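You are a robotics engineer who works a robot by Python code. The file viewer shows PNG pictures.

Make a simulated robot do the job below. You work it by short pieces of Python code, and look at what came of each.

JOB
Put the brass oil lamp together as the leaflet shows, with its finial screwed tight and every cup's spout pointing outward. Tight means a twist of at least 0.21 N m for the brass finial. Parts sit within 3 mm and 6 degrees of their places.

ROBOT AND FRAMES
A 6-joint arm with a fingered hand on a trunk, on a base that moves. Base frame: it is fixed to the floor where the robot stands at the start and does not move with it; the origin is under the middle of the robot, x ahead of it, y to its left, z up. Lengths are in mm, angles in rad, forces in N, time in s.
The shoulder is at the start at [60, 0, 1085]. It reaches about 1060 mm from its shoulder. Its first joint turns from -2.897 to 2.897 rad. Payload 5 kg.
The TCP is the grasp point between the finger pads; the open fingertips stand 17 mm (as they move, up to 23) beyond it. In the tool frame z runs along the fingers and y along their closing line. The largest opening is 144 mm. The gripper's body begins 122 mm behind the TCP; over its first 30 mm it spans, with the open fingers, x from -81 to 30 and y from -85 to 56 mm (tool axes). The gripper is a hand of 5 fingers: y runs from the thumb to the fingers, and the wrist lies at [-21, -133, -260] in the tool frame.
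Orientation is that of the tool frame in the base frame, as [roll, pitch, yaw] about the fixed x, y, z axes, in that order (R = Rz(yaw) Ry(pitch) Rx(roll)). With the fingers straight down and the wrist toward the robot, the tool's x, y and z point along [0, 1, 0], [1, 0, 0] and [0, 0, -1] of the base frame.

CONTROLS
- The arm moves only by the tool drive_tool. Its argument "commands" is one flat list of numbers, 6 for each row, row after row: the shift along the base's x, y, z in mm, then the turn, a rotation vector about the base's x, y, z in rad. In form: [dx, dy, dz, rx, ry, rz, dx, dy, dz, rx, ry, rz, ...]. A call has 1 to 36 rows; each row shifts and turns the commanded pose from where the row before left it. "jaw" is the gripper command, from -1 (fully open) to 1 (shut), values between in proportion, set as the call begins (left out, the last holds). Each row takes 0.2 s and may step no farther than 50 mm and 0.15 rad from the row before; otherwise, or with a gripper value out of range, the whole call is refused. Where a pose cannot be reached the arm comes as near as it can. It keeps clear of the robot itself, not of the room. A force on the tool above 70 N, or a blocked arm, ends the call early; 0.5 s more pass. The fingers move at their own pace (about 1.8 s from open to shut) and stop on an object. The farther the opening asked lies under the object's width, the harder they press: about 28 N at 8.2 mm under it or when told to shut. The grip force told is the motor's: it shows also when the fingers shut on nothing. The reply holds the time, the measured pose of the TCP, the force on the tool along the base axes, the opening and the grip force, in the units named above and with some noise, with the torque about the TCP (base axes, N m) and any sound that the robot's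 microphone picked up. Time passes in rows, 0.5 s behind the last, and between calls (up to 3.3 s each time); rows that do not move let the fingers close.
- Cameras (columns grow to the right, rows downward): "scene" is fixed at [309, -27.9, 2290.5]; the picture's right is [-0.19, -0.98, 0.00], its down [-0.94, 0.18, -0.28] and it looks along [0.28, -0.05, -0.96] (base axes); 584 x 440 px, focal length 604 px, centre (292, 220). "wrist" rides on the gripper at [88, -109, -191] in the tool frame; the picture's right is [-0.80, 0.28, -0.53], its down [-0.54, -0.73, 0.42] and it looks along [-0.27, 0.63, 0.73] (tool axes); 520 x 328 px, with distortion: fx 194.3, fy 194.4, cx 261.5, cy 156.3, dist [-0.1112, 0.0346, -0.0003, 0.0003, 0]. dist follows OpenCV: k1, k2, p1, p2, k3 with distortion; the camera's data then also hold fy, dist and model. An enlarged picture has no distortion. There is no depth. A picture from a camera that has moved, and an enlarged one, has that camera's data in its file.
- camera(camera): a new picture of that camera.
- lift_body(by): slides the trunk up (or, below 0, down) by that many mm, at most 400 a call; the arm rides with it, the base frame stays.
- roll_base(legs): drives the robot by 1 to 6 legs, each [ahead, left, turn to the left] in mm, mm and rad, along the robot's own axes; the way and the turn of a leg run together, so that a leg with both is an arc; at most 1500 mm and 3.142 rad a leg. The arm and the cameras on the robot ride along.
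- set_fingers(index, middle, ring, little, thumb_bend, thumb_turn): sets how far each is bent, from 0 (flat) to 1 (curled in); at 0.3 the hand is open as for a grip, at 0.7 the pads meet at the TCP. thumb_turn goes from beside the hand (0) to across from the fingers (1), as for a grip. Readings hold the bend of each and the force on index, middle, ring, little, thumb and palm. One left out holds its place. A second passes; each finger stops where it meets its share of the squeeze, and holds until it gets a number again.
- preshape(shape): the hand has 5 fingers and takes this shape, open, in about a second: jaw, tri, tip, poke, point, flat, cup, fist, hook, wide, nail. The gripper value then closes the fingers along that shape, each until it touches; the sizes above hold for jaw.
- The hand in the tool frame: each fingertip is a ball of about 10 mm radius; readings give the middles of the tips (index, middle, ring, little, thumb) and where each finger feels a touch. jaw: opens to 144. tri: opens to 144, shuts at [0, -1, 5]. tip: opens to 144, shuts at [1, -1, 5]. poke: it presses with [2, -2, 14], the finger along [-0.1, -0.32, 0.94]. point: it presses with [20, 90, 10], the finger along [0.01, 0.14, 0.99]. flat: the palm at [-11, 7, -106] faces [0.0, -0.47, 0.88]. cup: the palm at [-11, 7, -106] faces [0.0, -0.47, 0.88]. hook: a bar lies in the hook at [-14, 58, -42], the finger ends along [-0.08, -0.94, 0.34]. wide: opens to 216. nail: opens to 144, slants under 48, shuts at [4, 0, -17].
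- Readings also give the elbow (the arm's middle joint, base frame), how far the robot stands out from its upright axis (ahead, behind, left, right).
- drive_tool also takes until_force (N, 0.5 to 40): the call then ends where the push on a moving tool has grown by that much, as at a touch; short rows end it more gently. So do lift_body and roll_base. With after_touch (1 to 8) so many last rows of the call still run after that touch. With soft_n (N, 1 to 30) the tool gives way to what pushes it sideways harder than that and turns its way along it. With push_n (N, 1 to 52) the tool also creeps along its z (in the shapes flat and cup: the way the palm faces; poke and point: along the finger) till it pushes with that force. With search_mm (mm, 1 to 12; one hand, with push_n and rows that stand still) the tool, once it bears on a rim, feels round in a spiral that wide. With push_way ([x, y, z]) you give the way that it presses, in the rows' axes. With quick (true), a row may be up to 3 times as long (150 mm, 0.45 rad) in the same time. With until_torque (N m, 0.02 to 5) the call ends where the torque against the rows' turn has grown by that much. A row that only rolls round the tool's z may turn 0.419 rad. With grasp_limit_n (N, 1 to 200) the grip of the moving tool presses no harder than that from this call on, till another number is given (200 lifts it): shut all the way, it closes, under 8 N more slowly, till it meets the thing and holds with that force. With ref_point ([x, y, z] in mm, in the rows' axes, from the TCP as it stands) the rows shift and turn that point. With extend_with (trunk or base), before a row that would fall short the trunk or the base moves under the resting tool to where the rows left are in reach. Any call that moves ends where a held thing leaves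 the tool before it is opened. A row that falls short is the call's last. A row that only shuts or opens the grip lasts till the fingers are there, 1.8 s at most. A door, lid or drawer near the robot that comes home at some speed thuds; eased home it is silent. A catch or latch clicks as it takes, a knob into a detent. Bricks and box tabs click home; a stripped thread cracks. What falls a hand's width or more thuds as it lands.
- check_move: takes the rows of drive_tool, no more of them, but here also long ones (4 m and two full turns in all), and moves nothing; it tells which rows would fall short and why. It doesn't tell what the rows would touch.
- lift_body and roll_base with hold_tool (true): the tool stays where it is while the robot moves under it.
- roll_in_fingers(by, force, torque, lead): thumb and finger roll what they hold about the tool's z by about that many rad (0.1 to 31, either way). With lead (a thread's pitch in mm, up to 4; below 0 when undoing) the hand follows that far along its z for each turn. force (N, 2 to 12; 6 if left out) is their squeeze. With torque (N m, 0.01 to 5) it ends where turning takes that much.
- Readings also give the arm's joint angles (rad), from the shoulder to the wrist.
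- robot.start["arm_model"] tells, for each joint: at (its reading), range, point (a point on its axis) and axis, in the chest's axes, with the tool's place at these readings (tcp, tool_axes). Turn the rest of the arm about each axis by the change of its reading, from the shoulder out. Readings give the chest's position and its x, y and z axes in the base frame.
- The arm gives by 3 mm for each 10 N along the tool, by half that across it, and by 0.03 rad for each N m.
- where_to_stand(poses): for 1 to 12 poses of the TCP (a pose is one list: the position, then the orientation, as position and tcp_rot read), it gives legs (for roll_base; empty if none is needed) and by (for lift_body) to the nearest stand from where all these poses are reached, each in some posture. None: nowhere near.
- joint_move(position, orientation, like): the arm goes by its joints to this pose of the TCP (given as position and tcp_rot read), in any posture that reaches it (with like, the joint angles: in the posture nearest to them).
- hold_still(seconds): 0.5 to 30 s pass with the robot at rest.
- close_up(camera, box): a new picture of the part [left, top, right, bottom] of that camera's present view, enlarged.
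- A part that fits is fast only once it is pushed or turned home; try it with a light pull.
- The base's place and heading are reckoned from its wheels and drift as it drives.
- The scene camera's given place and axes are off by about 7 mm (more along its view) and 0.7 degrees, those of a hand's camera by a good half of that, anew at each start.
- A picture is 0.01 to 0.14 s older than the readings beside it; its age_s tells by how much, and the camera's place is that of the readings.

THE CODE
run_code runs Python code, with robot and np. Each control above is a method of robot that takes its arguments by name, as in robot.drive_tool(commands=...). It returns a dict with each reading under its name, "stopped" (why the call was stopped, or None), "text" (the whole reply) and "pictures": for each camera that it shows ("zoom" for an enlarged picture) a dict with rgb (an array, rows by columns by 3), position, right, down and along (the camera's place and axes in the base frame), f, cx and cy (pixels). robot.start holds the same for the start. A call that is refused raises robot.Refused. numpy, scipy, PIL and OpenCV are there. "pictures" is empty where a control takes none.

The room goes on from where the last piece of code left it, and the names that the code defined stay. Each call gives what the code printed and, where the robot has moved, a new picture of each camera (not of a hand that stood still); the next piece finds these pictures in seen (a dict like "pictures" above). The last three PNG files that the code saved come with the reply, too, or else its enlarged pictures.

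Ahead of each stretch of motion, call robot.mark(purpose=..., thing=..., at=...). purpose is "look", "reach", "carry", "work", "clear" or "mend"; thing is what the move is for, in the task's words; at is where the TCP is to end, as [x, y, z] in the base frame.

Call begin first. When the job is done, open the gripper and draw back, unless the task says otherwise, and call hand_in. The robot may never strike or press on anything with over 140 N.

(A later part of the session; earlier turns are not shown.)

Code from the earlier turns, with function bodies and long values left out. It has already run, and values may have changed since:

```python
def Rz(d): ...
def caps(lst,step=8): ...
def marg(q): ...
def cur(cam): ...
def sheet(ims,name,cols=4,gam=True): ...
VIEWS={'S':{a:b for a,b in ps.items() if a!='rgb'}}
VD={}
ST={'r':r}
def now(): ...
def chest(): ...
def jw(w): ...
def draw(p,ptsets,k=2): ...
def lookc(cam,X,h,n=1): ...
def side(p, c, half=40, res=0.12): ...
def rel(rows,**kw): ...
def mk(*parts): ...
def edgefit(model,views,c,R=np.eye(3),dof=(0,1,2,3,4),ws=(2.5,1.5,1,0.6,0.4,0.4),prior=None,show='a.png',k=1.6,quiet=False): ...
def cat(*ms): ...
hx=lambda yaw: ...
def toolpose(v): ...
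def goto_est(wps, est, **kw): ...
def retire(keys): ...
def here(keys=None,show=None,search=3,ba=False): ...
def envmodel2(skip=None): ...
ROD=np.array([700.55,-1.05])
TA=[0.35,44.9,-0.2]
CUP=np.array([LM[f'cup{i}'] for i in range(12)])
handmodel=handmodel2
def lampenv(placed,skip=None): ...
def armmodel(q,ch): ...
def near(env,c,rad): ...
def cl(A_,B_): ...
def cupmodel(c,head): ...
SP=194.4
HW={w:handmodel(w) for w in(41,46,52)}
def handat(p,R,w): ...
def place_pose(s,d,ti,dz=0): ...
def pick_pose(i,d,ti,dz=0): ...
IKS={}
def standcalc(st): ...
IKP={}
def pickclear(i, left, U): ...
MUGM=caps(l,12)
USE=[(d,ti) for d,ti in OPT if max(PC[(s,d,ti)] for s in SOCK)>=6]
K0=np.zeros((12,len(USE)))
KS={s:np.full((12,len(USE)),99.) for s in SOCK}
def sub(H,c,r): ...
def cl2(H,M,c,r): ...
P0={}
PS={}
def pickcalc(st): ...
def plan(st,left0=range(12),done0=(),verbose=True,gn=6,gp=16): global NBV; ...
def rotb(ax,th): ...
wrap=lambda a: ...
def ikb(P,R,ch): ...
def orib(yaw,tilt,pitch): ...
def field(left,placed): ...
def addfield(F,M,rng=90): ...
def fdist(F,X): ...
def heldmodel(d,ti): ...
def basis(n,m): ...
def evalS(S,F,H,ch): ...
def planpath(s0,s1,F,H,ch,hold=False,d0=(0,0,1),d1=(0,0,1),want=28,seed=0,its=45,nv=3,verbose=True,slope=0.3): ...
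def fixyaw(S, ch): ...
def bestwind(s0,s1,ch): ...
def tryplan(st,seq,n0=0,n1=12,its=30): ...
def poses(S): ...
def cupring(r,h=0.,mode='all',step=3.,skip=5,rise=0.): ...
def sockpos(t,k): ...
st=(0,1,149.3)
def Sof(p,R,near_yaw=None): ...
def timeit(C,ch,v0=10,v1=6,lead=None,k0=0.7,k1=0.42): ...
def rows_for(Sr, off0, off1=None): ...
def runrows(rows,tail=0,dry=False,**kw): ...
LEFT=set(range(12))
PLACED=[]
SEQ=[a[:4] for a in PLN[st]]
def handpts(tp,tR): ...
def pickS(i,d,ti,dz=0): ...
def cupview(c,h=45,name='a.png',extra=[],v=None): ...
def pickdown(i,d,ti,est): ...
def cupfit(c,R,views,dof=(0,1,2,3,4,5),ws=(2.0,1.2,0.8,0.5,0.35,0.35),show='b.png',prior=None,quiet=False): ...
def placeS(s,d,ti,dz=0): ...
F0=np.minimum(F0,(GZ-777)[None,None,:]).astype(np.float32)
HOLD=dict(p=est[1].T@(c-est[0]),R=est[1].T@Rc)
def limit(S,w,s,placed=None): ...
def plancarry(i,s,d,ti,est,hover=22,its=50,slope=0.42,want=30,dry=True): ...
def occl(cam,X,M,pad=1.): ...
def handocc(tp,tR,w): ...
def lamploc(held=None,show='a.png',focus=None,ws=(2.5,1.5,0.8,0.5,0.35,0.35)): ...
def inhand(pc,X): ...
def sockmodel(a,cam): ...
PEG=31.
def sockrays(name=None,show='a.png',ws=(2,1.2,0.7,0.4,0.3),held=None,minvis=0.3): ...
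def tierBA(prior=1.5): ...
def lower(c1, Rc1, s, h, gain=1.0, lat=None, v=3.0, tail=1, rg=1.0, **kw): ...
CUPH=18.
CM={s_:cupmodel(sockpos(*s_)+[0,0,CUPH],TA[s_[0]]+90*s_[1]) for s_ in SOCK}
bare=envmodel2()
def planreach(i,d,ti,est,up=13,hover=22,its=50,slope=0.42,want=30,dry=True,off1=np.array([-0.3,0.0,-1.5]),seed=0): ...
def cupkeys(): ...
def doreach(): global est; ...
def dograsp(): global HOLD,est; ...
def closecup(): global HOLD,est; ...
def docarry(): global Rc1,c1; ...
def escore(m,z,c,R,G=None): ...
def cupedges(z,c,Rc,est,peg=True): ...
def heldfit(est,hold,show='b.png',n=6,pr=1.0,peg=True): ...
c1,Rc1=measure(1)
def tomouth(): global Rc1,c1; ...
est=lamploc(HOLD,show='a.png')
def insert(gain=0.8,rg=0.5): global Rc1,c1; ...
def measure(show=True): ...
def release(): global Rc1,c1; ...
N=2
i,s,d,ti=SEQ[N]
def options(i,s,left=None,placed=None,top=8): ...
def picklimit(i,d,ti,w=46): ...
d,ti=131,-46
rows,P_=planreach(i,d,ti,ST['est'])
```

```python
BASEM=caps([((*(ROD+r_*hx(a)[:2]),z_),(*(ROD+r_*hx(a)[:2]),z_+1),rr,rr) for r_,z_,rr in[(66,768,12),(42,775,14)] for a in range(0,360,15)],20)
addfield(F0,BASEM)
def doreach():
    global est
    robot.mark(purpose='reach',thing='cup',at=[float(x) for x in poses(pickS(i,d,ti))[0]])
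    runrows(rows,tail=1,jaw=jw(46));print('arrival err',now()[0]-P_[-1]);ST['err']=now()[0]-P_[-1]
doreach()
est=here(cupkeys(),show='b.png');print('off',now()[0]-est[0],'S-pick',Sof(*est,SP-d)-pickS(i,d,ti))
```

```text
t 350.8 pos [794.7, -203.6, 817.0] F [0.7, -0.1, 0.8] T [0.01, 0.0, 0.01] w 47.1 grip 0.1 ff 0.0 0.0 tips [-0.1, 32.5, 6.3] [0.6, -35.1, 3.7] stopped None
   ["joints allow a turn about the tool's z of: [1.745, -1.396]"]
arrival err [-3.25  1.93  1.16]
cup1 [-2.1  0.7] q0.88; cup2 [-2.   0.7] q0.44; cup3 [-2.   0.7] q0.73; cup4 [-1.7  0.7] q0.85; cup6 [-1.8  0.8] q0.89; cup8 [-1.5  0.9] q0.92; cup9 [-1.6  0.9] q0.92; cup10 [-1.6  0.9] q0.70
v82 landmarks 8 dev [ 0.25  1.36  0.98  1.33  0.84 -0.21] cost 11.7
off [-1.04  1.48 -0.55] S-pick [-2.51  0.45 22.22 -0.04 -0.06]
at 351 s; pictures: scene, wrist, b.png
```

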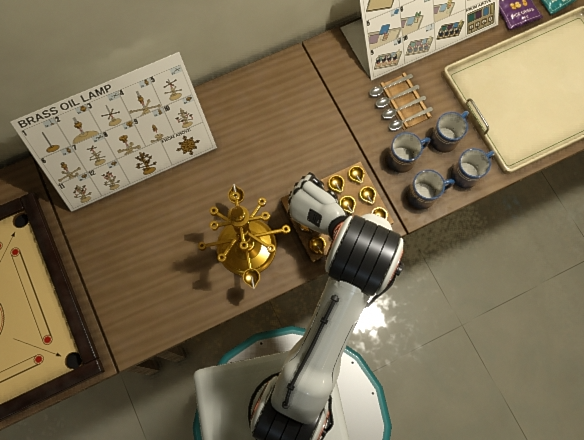

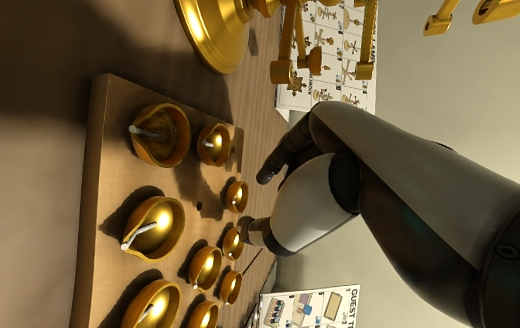

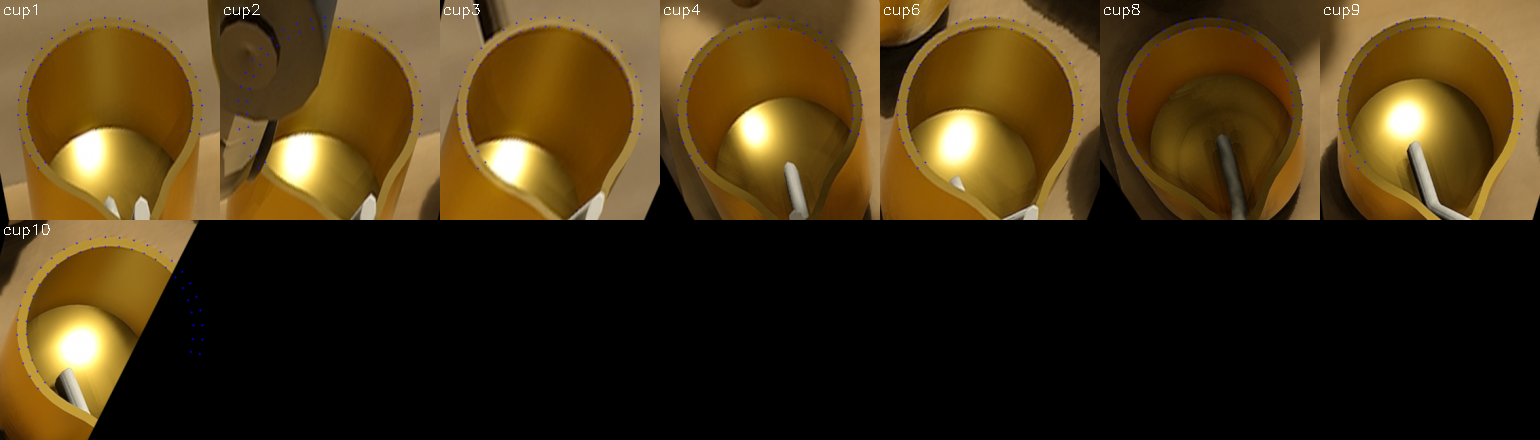

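```python
def locpick():
    return here(cupkeys())
def dograsp(gain=0.6,dz=0.):
    global est,HOLD
    S=pickS(i,d,ti);p,R=poses(S);p[:2]+=(1-gain)*(est[0]-p)[:2];p[2]+=dz;pm=p.copy();pm[2]+=0.55*(est[0][2]-p[2])
    goto_est([(pm,R),(p,R)],est,v=5,tail=1,until_force=4)
    est=locpick();e=Sof(*est,S[3])-S;print('at',e)
    if np.abs(e[:2]).max()>1.6 or abs(e[2])>1.3:cupview(CUP[i]);return False
    closecup();return True
def closecup():
    global est,HOLD
    rel([[0]]*6,jaw=1,grasp_limit_n=12);LEFT.discard(i);retire(['cup%d'%i])
    if len(LEFT)>=2:est=locpick()
    else:
        name='v%d'%len(VIEWS);pw=cur('wrist');VIEWS[name]={a:b for a,b in pw.items() if a!='rgb'};VD[name]=VD[ST['view']];ST['view']=name;est=toolpose(name)
    HOLD=dict(p=est[1].T@(CUP[i]-est[0]),R=est[1].T@Rz(SP));c,Rc=heldfit(est,HOLD,pr=0.5,peg=False);print('moved',c-CUP[i])
    HOLD=dict(p=est[1].T@(c-est[0]),R=est[1].T@Rc)
if dograsp(0.55):rows,P_=plancarry(i,s,d,ti,est)
```

```text
t 352.4 pos [797.0, -206.1, 793.1] F [-0.8, -0.3, 0.1] T [0.01, -0.03, 0.0] w 47.1 grip 0.0 ff 0.0 0.0 tips [-0.1, 32.5, 6.3] [0.6, -35.1, 3.7] stopped None
   ["joints allow a turn about the tool's z of: [1.745, -1.396]"]
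   err [ 0.92 -2.25 -1.69] [-3.3  -0.81  1.18] q [0.63 0.79 2.21 1.77 1.09 1.98]
v83 landmarks 4 dev [ 0.59  0.77  0.63 -0.35  0.75 -0.8 ] cost 5.1
at [-0.09 -0.03 -0.42 -0.01 -0.04]
t 354.4 pos [796.9, -206.0, 793.2] F [0.2, 0.8, 0.0] T [-0.01, 0.03, 0.01] w 35.8 grip 12.1 ff 10.0 9.9 tips [1.5, 27.6, 5.7] [1.0, -28.7, 4.3] stopped None
   ['mean force: [-0.05, 0.0, -0.04]', 'touch: [[0.0, 19.7, 6.0], -, -, -, [1.1, -19.4, 2.9]]', "joints allow a turn about the tool's z of: [1.745, -1.396]"]
v84 landmarks 4 dev [ 0.65  0.68  0.5  -0.31  0.78 -0.63] cost 4.2
cup [ 801.33 -206.99  794.58] tilt [0.54 0.09] yaw -166.7 scores [0.681, 0.68, 0.68, 0.679, 0.679, 0.584] in hand [-2.28  0.12  3.03] was [-2.43 -0.05  3.07]
moved [-0.04  0.21 -0.07]
J 42.9 rows 37.3 viol 0.0 minmarg 0.32 zmax 1044 c [5, 30, 35, 35, 32, 35, 31, 35, 30, 35, 35, 31, 32, 27, 7]
clear [-14, -9, -1, 15, 30, 33, 34, 35, 35, 35, 35, 32, 32, 32, 34, 33, 35, 35, 31, 31, 35, 35, 35, 35, 31, 33, 35, 35, 35, 35, 35, 32, 30, 31, 35, 32, 31, 27, 19, 12, 7, 3]
[[-30.  18.  26. -10.  -0.]
 [-19.  12.  19.  -6.  -0.]
 [-11.   7.  13.  -3.  -0.]
 [ -5.   3.   8.  -1.  -0.]
 [ -1.   1.   4.  -0.  -0.]
 [  0.   0.   0.   0.   0.]]
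41 rows every row is in reach
fingertips at the last pose, as now bent (base frame): [[686.0, 101.0, 919.0], [706.0, 161.0, 989.0], [696.0, 159.0, 1013.0], [691.0, 155.0, 1030.0], [651.0, 146.0, 919.0]]
at 354 s; pictures: scene, wrist, b.png
```

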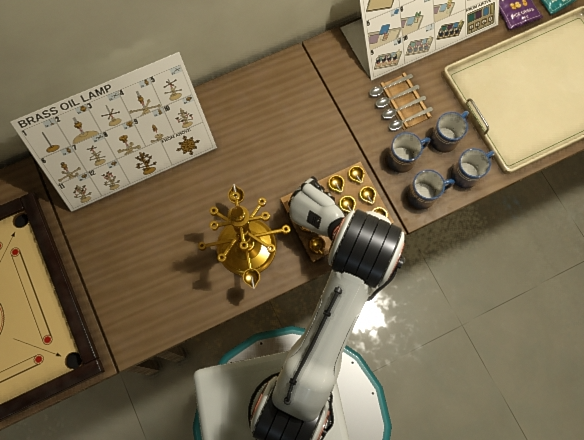

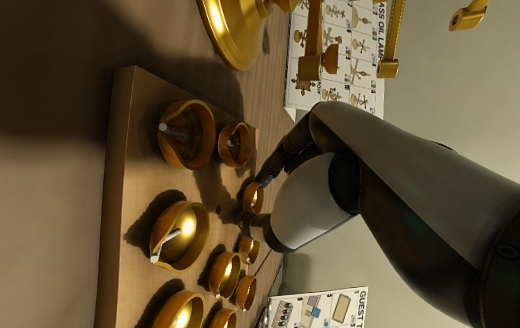

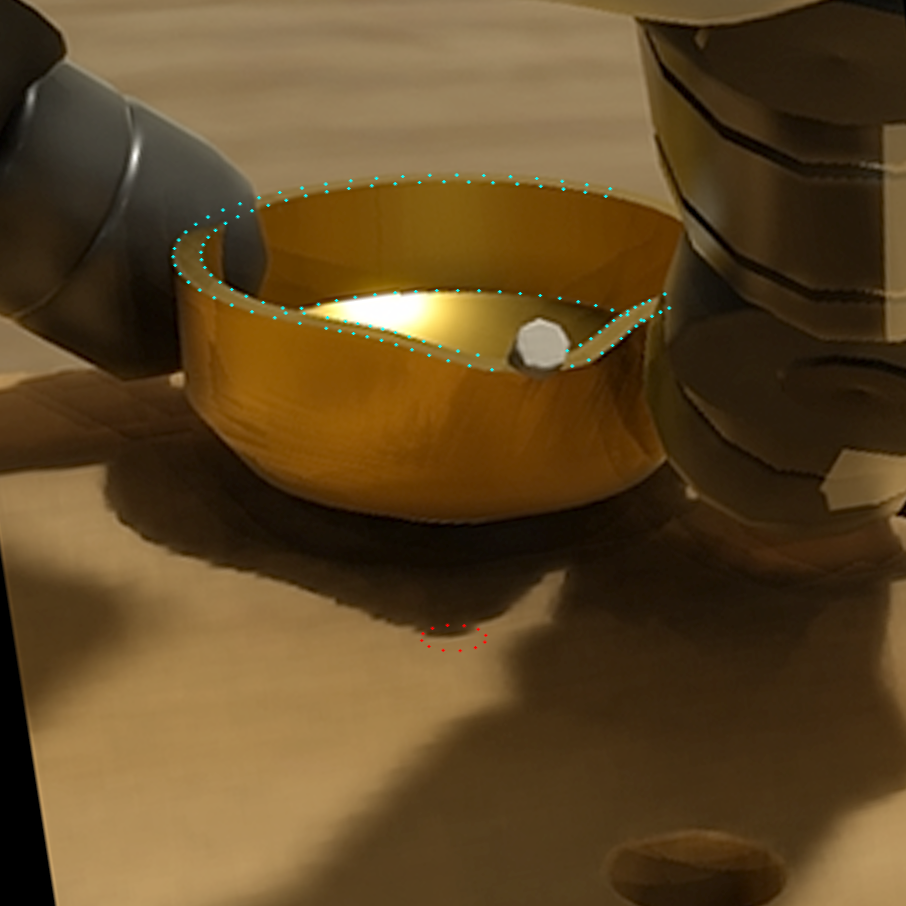

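```python
docarry()
```

```text
t 364.4 pos [702.2, 106.5, 896.4] F [-0.3, -0.3, -0.5] T [-0.02, -0.01, -0.02] w 35.3 grip 11.8 ff 10.2 10.3 tips [1.5, 27.6, 5.7] [1.1, -27.9, 4.4] stopped None
   ['mean force: [0.04, 0.17, -0.57]', 'touch: [[0.1, 19.8, 6.1], -, -, -, [2.0, -19.9, 3.8]]', "joints allow a turn about the tool's z of: [1.047, -3.142]"]
arrival err [ 1.19  0.37 -0.75] [ 217.7  -25.4 1165.7]
v85 [(0, 0), (0, 1)] dev [ 0.24  0.76 -0.46  1.84  1.17 -0.18]
cup [698.65 103.43 898.96] tilt [-0.7  -0.31] yaw 88.0 scores [0.661, 0.66, 0.66, 0.659, 0.659, 0.659] in hand [-2.18 -0.02  2.95] was [-2.28  0.12  3.03]
off [ 1.16  0.33 -3.05] tip-socket [-0.6  -0.5   9.66] rim-socket [-0.98 -0.67 40.66] spout err -2.4
at 364 s; pictures: scene, wrist, a.png, b.png
```

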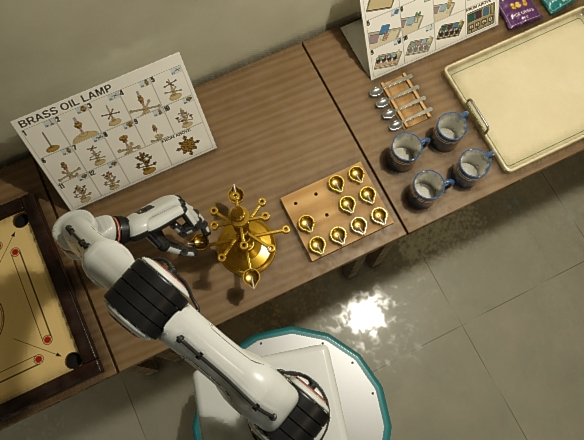

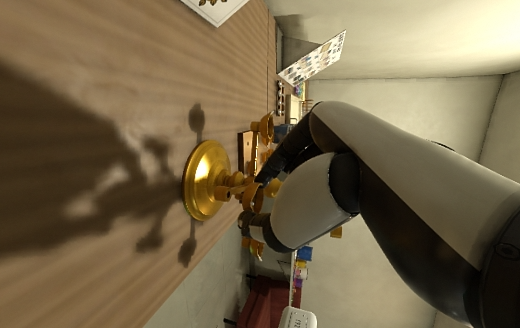

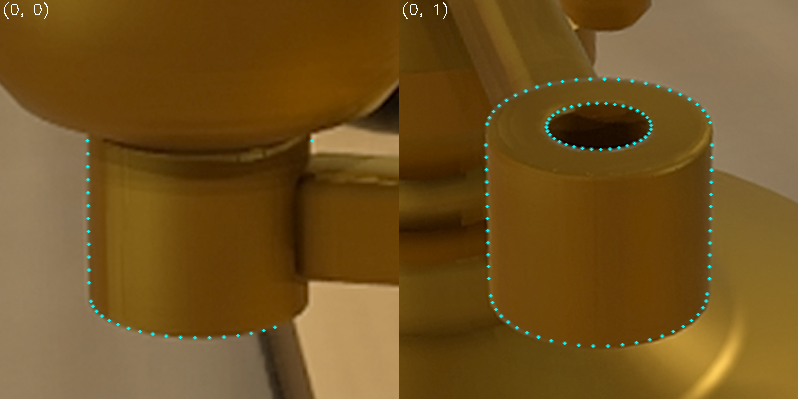

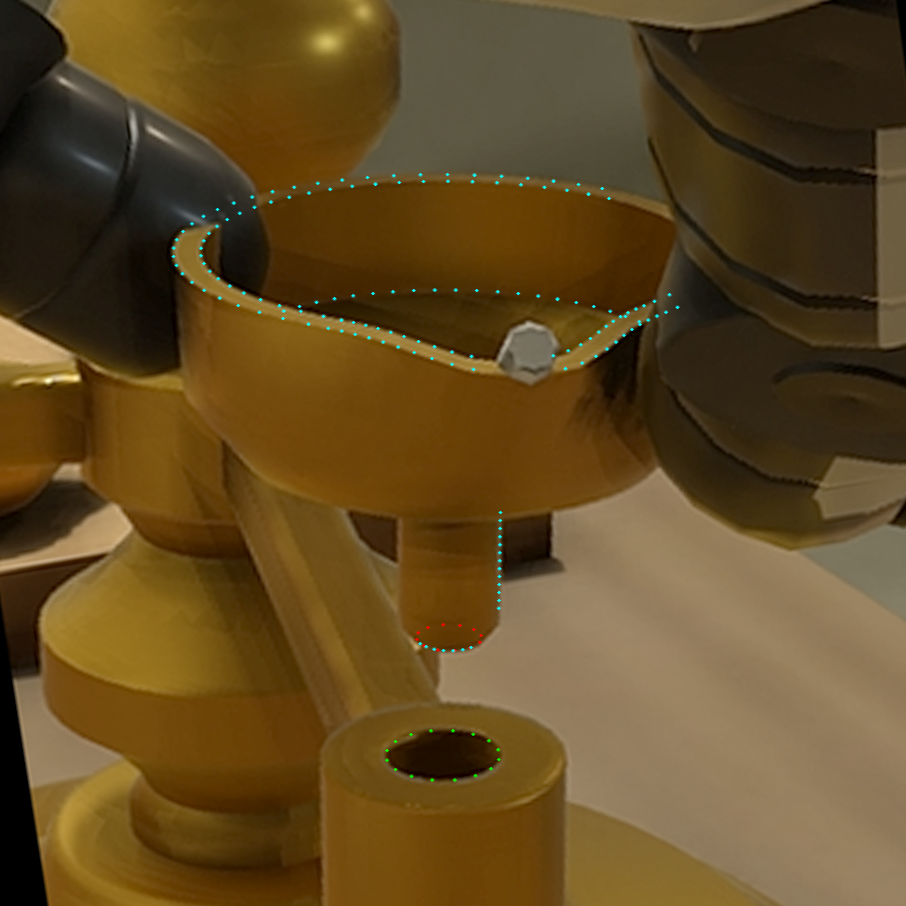

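```python
def scenecheck(c,Rc,show='a.png',dof=(0,1),ws=(2,1.2,0.7,0.4,0.3)):
    zs=lookc('scene',c,34,6);cam=zs['position'];tp,tR=ST['est'];H=handmodel(ST['r']['width']);env=envmodel2(s);k_=env[0][:,0]<880
    m=mk(cupring(20.5),cupring(18.4));vis=~occl(cam,c+m[0]@Rc.T,cat((tp+H[0]@tR.T,H[1]),(env[0][k_],env[1][k_])),-2);print('visible',vis.mean())
    if vis.mean()<0.15:sheet([draw(zs,[c+m[0]@Rc.T],1.5)],show);return None
    m=tuple(x[vis] for x in m);c2,R2=edgefit(m,[zs],c,Rc,dof=dof,ws=ws,prior=[3]*3+[.1]*3,show=None,quiet=True)
    sv=side(zs,c2,34,0.08);sheet([draw(sv,[[0,0,0],(c2+m[0]@R2.T)[::2]],1)],show);print('scene - wrist',c2-c);return c2
c2=scenecheck(c1,Rc1)
```

```text
visible 0.8731884057971014
scene - wrist [-0.01 -1.14  0.  ]
at 364 s; pictures: a.png
```

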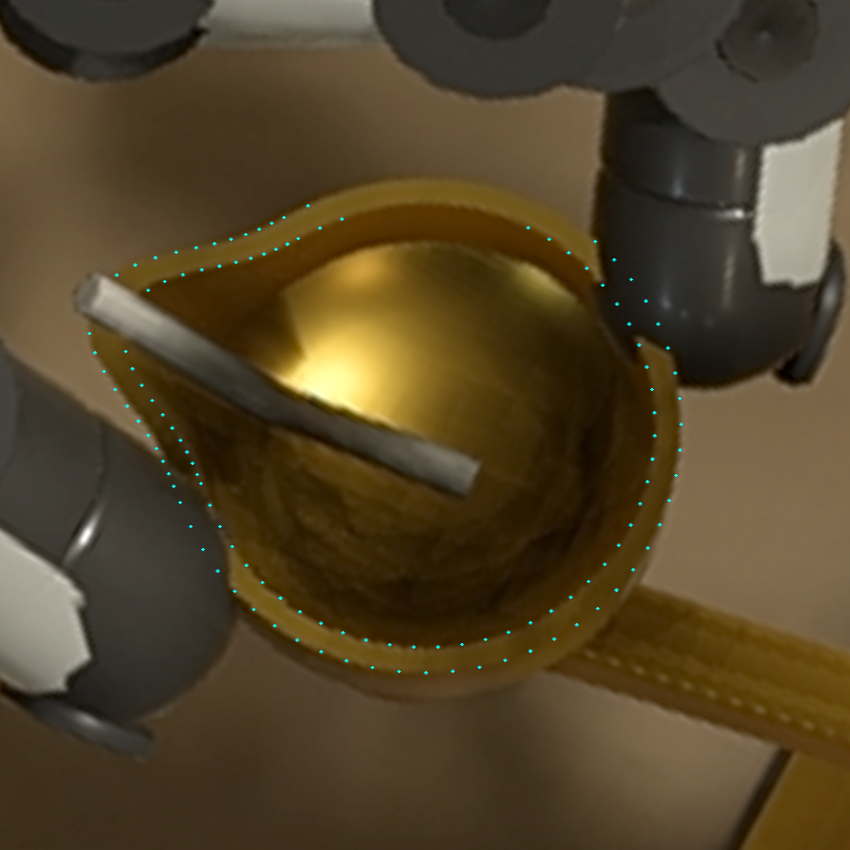

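```python
def fuse(show='a.png'):
    global c1
    c2=scenecheck(c1,Rc1,show)
    if c2 is not None and np.linalg.norm(c2-c1)<3:
        dv=hx(0)*0;dv[:2]=(c1-ST['z']['position'])[:2];dv/=np.linalg.norm(dv);a=(c2-c1)@dv;c1=c1+0.85*a*dv+0.4*(c2-c1-a*dv);print('fused tip-socket',c1-PEG*Rc1[:,2]-sockpos(*s))
def tomouth(gain=0.5,rg=0.55):
    global c1,Rc1
    lower(c1,Rc1,s,2.4,gain=gain,rg=rg,v=2.5,until_force=3);c1,Rc1=measure(1);fuse()
c1=c2;tomouth()
```

```text
t 365.6 pos [702.5, 108.9, 890.7] F [0.5, 0.6, -0.6] T [-0.01, 0.01, 0.01] w 35.3 grip 11.9 ff 10.1 10.3 tips [1.5, 27.6, 5.7] [2.2, -27.9, 4.1] stopped None
   ['touch: [[-0.6, 20.0, 5.5], -, -, -, [2.5, -19.4, 4.6]]', "joints allow a turn about the tool's z of: [1.047, -3.142]"]
v86 [(0, 0), (0, 1), (0, 2), (2, 2)] dev [1.11 1.41 1.42 2.68 1.06 0.1 ]
cup [698.53 104.18 892.17] tilt [-0.36 -0.32] yaw 89.2 scores [0.636, 0.635, 0.635, 0.635, 0.634, 0.634] in hand [-2.11 -0.12  2.93] was [-2.23  0.05  2.99]
off [ 1.61  2.03 -1.97] tip-socket [-0.91  0.26  2.87] rim-socket [-1.1   0.09 33.87] spout err -1.2
visible 0.894927536231884
scene - wrist [ 0.22 -0.6   0.  ]
fused tip-socket [-0.87 -0.23  2.87]
at 366 s; pictures: scene, wrist, b.png, a.png
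```

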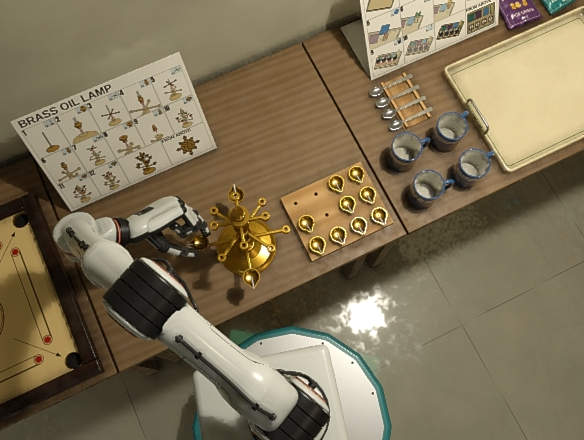

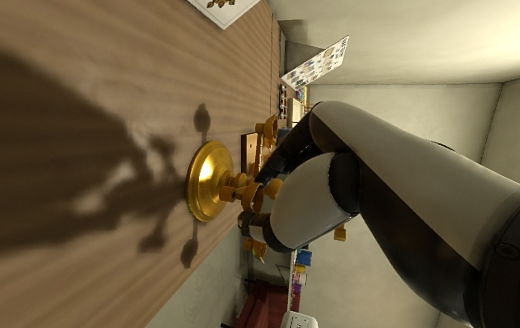

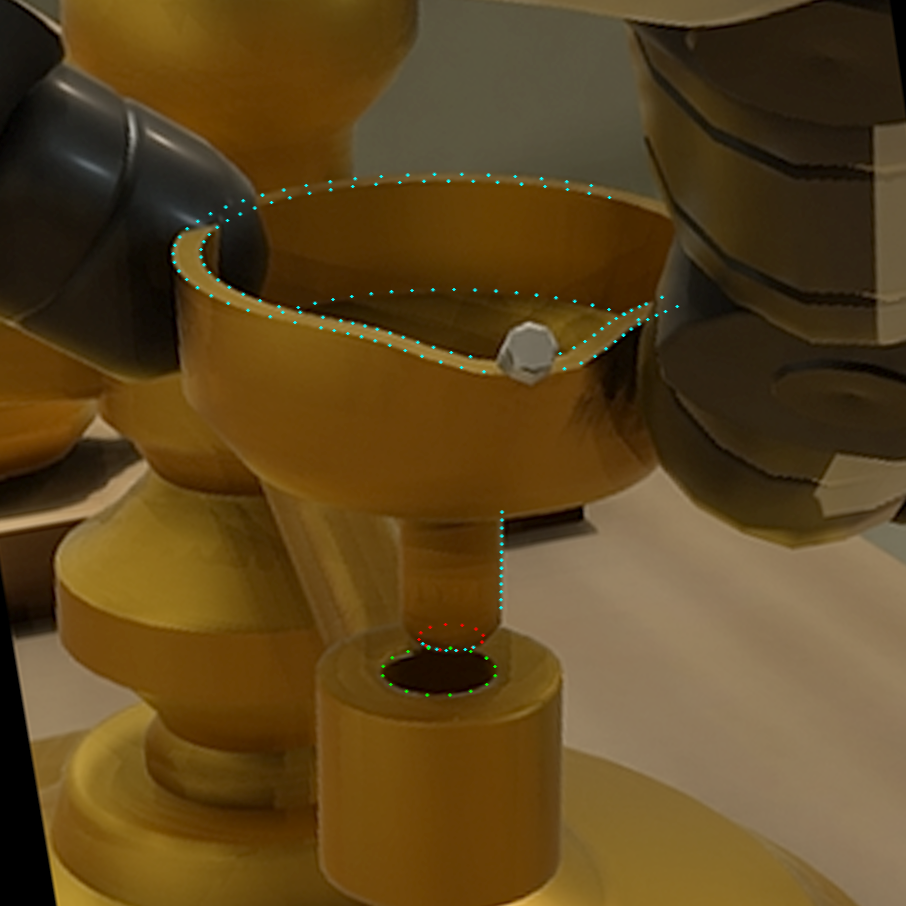

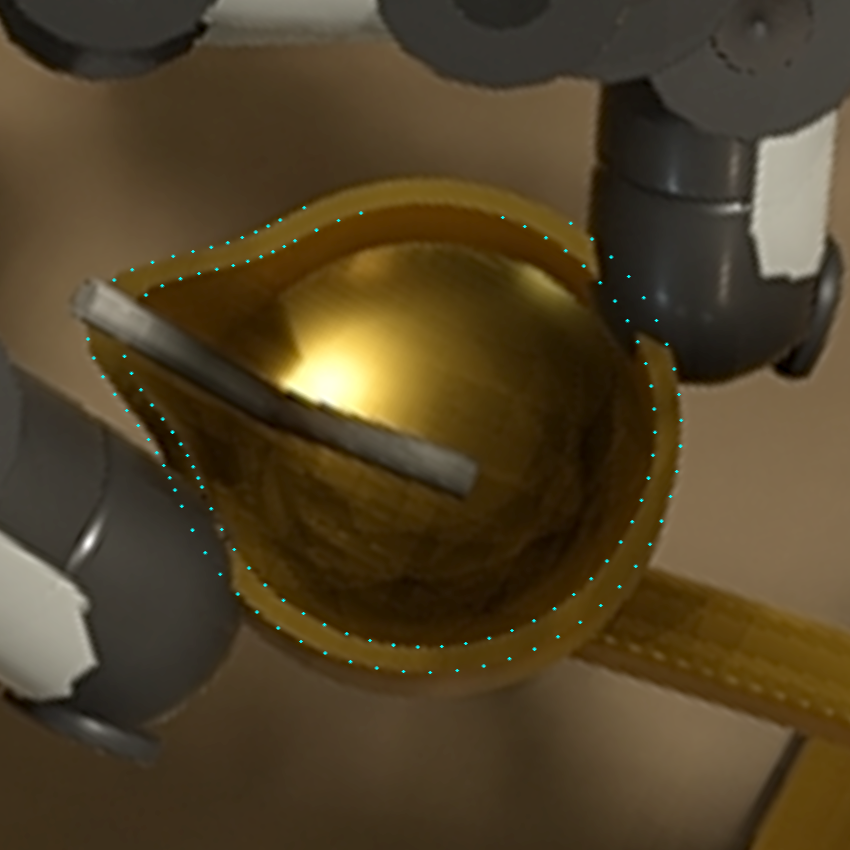

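```python
def finish(gain=0.65,rg=0.45):
    insert(gain,rg);h=c1[2]-sockpos(*s)[2]
    if h<20:release();return True
    print('NOT SEATED',h);return False
if finish():
    N=3;i,s,d,ti=SEQ[N];d,ti=65,-45;print(i,s,picklimit(i,d,ti),limit(placeS(s,d,ti),47,s),limit(placeS(s,d,ti,22),38,s)[0])
    rows,P_=planreach(i,d,ti,ST['est'])
```

```text
t 367.5 pos [703.8, 108.2, 875.5] F [0.4, 0.1, 1.1] T [-0.02, -0.01, -0.02] w 36.7 grip 12.1 ff 11.0 11.0 tips [0.9, 27.8, 5.1] [0.7, -29.2, 4.0] stopped stopped in row 6: the force on the tool changed by as much as was asked; the commanded pose now lies on the row's line, as far along as the tool got
   ['touch: [[-0.9, 20.3, 4.9], -, -, -, [0.8, -20.7, 3.0]]', "joints allow a turn about the tool's z of: [1.047, -3.142]", "stopped in row 6: the force on the tool changed by as much as was asked; the commanded pose now lies on the row's line, as far along as the tool got"]
v87 [(0, 0), (0, 1), (0, 2), (2, 2)] dev [ 1.15 -0.09  0.69  0.35 -2.18  0.73]
cup [699.18 103.88 876.59] tilt [ 0.07 -0.45] yaw 90.8 scores [0.643, 0.643, 0.642, 0.642, 0.538, 0.538] in hand [-2.6  -0.02  2.76] was [-2.17 -0.03  2.96]
off [ 2.22  1.38 -1.11] tip-socket [ -0.5    0.03 -12.71] rim-socket [-0.46 -0.21 18.29] spout err 0.4
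t 369.0 pos [703.7, 108.0, 875.4] F [0.3, 0.2, 0.2] T [0.01, -0.03, 0.02] w 46.5 grip 0.1 ff 0.0 0.1 tips [0.0, 32.8, 6.7] [0.5, -33.6, 4.6] stopped None
   ['mean force: [-0.03, 0.18, -0.04]', "joints allow a turn about the tool's z of: [1.047, -3.142]"]
v88 [(0, 0), (0, 1), (0, 2), (2, 2)] dev [ 0.86  0.03  0.74  0.62 -1.91  0.29]
cup [699.2  103.6  876.48] tilt [-0.08 -0.06] yaw 90.2 scores [0.709, 0.709, 0.709, 0.709, 0.709, 0.616] in hand [-2.61  0.21  2.52] was [-2.38 -0.03  2.86]
off [ 2.38  1.45 -0.93] tip-socket [ -0.39  -0.47 -12.82] rim-socket [-0.43 -0.5  18.18] spout err -0.2
4 (0, 3) (11.4, 22.8) (np.float64(33.9), array([  3., -45., -16.]), array([758., -59., 923.])) 24.3
J 33.0 rows 27.7 viol 0.5 minmarg 0.51 zmax 1009 c [6, 19, 33, 35, 31, 35, 35, 35, 31, 35, 35, 35, 35, 30, 16]
clear [3, 3, 9, 20, 34, 35, 30, 34, 35, 35, 35, 35, 35, 35, 32, 30, 35, 35, 35, 35, 35, 35, 35, 35, 35, 35, 35, 29, 23, 19, 16, 13]
[[0.0, 0.0, 0.0, 0.0, 0.0], [0.0, 0.0, 6.0, 0.0, 0.0], [-0.0, 0.0, 17.0, -0.0, 0.0], [-9.0, 8.0, 36.0, -3.0, 1.0], [-31.0, 22.0, 58.0, -9.0, 2.0], [-56.0, 30.0, 76.0, -17.0, 3.0]] [[-16.0, -10.0, 22.0, 6.0, 2.0], [-8.0, -6.0, 15.0, 3.0, 1.0], [-4.0, -3.0, 9.0, 1.0, 1.0], [-1.0, -1.0, 4.0, 0.0, 0.0], [0.0, 0.0, 0.0, 0.0, 0.0]]
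31 rows every row is in reach
fingertips at the last pose, as now bent (base frame): [[701.0, -139.0, 813.0], [692.0, -200.0, 875.0], [701.0, -197.0, 899.0], [707.0, -195.0, 917.0], [743.0, -191.0, 813.0]]
at 369 s; pictures: scene, wrist, b.png
```

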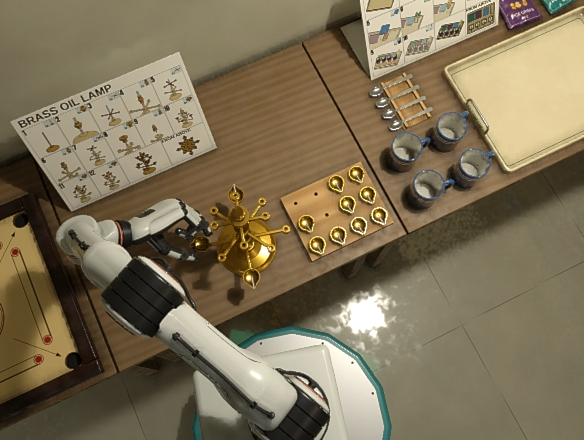

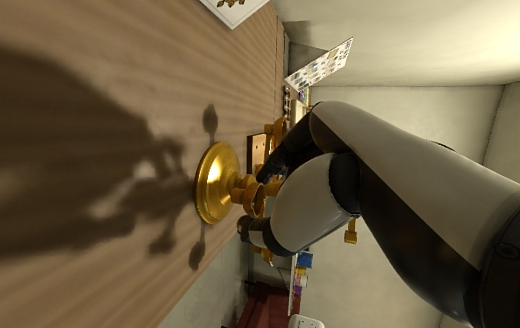

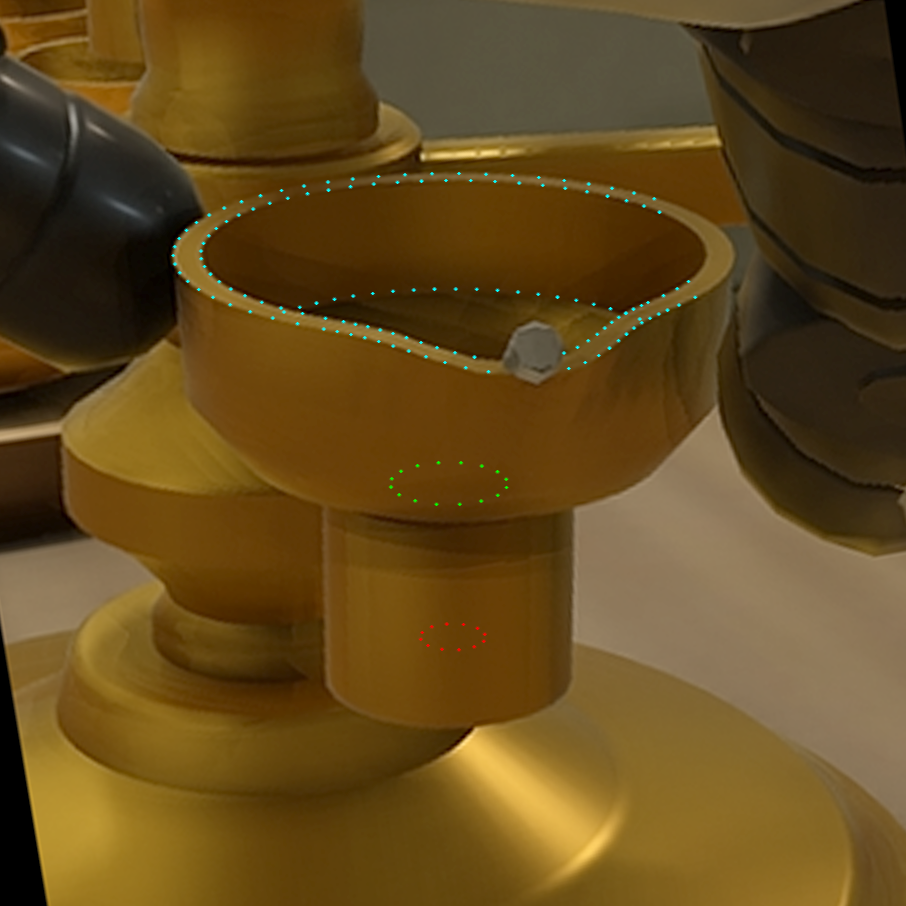

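```python
def reachgrasp(gain=0.6):
    global est,rows,P_
    doreach()
    if ST['r']['stopped']:return False
    est=locpick();e=Sof(*est,SP-d)-pickS(i,d,ti);print('off',now()[0]-est[0],'S-pick',e)
    if np.abs(e[:2]).max()>4.5 or abs(e[2]-22)>4.5:return False
    if dograsp(gain):rows,P_=plancarry(i,s,d,ti,est);return True
reachgrasp()
```

```text
t 376.2 pos [719.6, -164.9, 816.2] F [0.0, 0.5, -0.4] T [0.02, 0.01, 0.01] w 47.2 grip 0.0 ff 0.1 0.0 tips [0.0, 32.8, 6.7] [0.5, -33.6, 4.6] stopped None
   ["joints allow a turn about the tool's z of: [2.094, -1.92]"]
arrival err [-1.82  2.25  0.3 ]
v89 landmarks 5 dev [-0.52  0.42 -0.49 -0.27 -0.03  0.32] cost 2.5
off [-0.08  1.81 -1.9 ] S-pick [-2.05  0.47 22.7   0.29 -0.01]
t 377.8 pos [721.4, -169.5, 794.8] F [0.0, 0.0, -0.5] T [0.02, -0.01, -0.03] w 47.2 grip 0.0 ff 0.0 0.1 tips [0.0, 32.8, 6.7] [0.5, -33.6, 4.6] stopped None
   ["joints allow a turn about the tool's z of: [2.094, -1.745]"]
   err [ 0.58 -4.34  1.3 ] [ 7.5  -5.92 -0.69] q [0.73 0.96 1.71 0.28 1.57 2.04]
v90 landmarks 3 dev [ 1.34  0.3   0.73  0.21  0.91 -0.01] cost 8.0
at [-1.36 -1.25  0.68 -0.13 -0.45]
t 379.9 pos [721.3, -169.4, 794.8] F [-0.5, 0.9, 0.3] T [-0.02, -0.03, -0.01] w 36.4 grip 12.0 ff 10.6 10.8 tips [-0.1, 27.4, 4.7] [1.2, -28.4, 3.7] stopped None
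   ['mean force: [0.08, -0.12, 0.16]', 'touch: [[-1.0, 19.7, 6.5], -, -, -, [-0.1, -20.1, 5.0]]', "joints allow a turn about the tool's z of: [2.094, -1.745]"]
v91 landmarks 4 dev [0.99 0.48 0.71 0.12 0.63 0.03] cost 5.9
cup [ 724.34 -164.93  794.73] tilt [ 0.38 -0.16] yaw -165.9 scores [0.631, 0.631, 0.63, 0.628, 0.624, 0.575] in hand [-2.99  0.12  4.47] was [-2.96 -0.04  4.54]
moved [-0.12  0.1   0.08]
J 12.1 rows 10.9 viol 0.1 minmarg 0.50 zmax 914 c [6, 17, 26, 31, 32, 32, 30, 31, 33, 34, 33, 30, 24, 16, 7]
clear [-13, -9, 0, 15, 25, 31, 32, 32, 30, 32, 34, 32, 27, 22, 17, 13, 8, 3]
[[ -4. -20.  18. -10.  -0.]
 [ -3. -12.  16.  -6.  -0.]
 [ -2.  -7.  13.  -3.  -0.]
 [ -1.  -3.   9.  -1.  -0.]
 [ -0.  -1.   5.  -0.  -0.]
 [  0.   0.   0.   0.   0.]]
17 rows every row is in reach
fingertips at the last pose, as now bent (base frame): [[677.0, -116.0, 894.0], [729.0, -150.0, 964.0], [729.0, -139.0, 988.0], [726.0, -133.0, 1004.0], [728.0, -93.0, 893.0]]
at 380 s; pictures: scene, wrist, b.png
```

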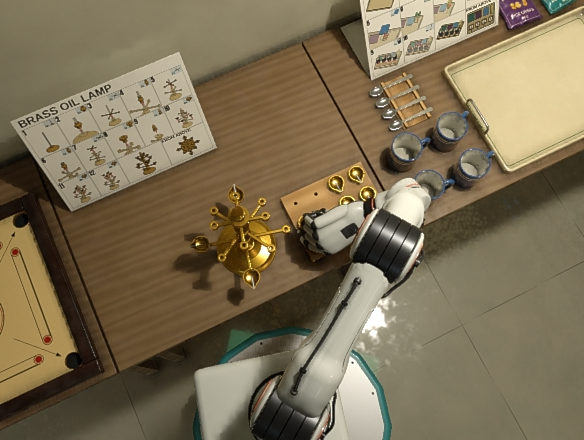

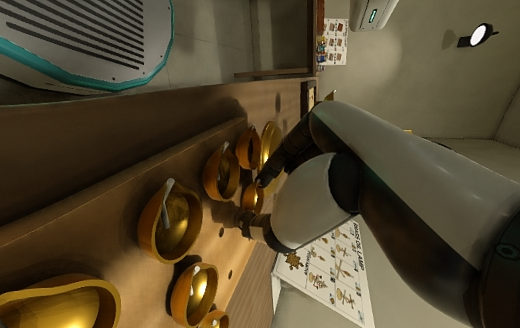

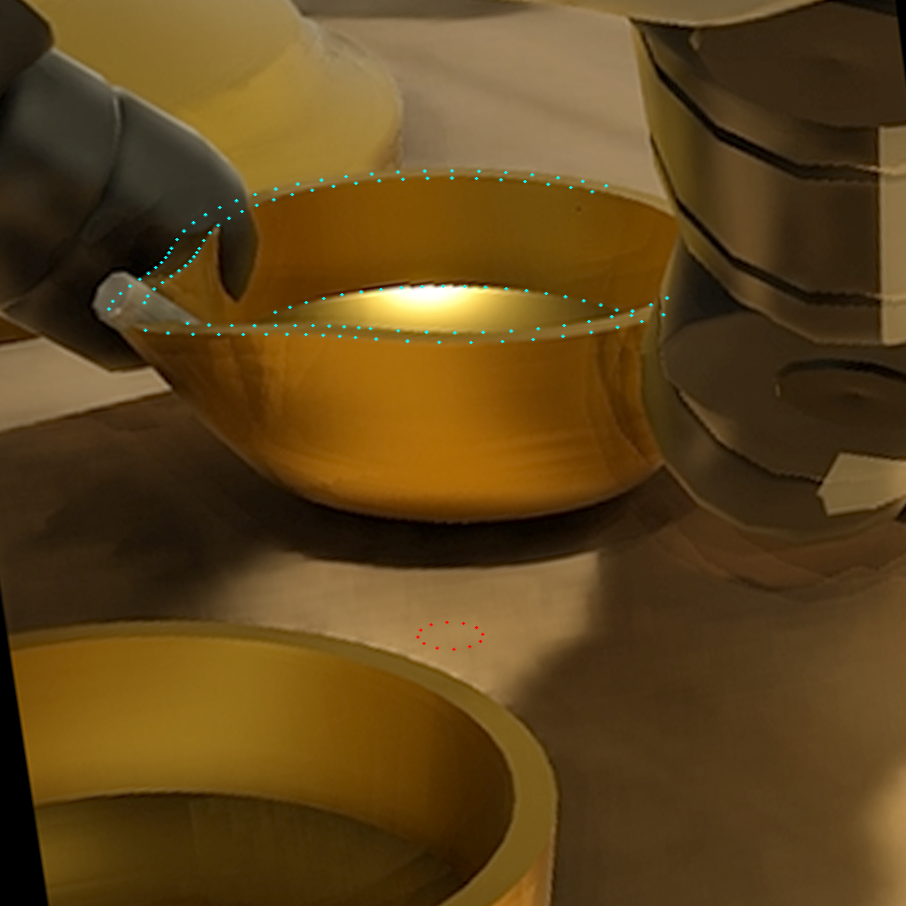

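```python
def plancarry(i,s,d,ti,est,hover=22,its=50,slope=0.42,want=30,dry=True,seed=0):
    LEFT.discard(i);sa=Sof(*est,SP-d);a=sa.copy();a[2]+=19;b=placeS(s,d,ti,hover)
    p,R=poses(b);Rc=R@HOLD['R'];b[3]-=(np.degrees(np.arctan2(Rc[1,0],Rc[0,0]))-TA[s[0]]-90*s[1]+180)%360-180
    p,R=poses(b);b[:3]+=sockpos(*s)+[0,0,CUPH+hover]-(p+R@HOLD['p'])
    b=bestwind(a,b,chest());F=field(LEFT,PLACED);H=cat(HW[41],heldmodel(d,ti))
    C=planpath(a,b,F,H,chest(),True,its=its,slope=slope,want=want,seed=seed)
    Sr=timeit(C,chest(),v0=3,v1=4,lead=sa,k0=0.75,k1=0.4);off=now()[0]-est[0]
    rows,P_,Rr=rows_for(Sr,off);print('clear',np.round(evalS(Sr,F,H,chest())[0]).astype(int).tolist())
    if dry:
        t=robot.check_move(commands=[float(x) for x in rows[:36].ravel()])['text'];print(len(rows),'rows',t.split('\n')[0][:300]);ST['ok']='every row is in reach' in t
    return rows,P_
rows,P_=plancarry(i,s,d,ti,est)
if ST['ok']:docarry();fuse('c.png')
```

```text
J 12.1 rows 11.0 viol 0.0 minmarg 0.50 zmax 912 c [6, 16, 24, 30, 31, 32, 33, 33, 35, 35, 35, 30, 23, 16, 7]
clear [-13, -9, 0, 15, 24, 30, 31, 33, 33, 35, 35, 33, 27, 22, 17, 13, 8, 4]
17 rows every row is in reach
t 384.0 pos [704.6, -108.2, 898.7] F [0.1, -0.6, -0.9] T [-0.01, -0.01, -0.03] w 36.4 grip 11.9 ff 10.3 10.5 tips [-0.1, 27.4, 4.7] [-0.2, -28.7, 3.8] stopped None
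   ['mean force: [-0.04, 0.08, -0.9]', 'touch: [[-1.1, 20.2, 5.4], -, -, -, [-0.9, -20.4, 5.7]]', "joints allow a turn about the tool's z of: [0.349, -4.014]"]
arrival err [0.13 3.41 0.29] [ 217.9  -27.2 1165.1]
v92 [(0, 1), (0, 3), (1, 3), (2, 1), (2, 3)] dev [-0.5   0.91  1.58  1.07  0.69 -1.34]
cup [ 701.02 -103.81  897.96] tilt [0.27 1.09] yaw -89.5 scores [0.614, 0.614, 0.614, 0.614, 0.614, 0.614] in hand [-3.32 -0.07  4.63] was [-2.99  0.12  4.47]
off [ 1.19  0.7  -0.21] tip-socket [-0.23  1.5   8.66] rim-socket [-0.08  2.09 39.66] spout err 0.1
visible 0.5471014492753623
scene - wrist [ 0.34 -1.46  0.  ]
fused tip-socket [0.32 0.62 8.66]
at 384 s; pictures: scene, wrist, a.png, b.png, c.png
```

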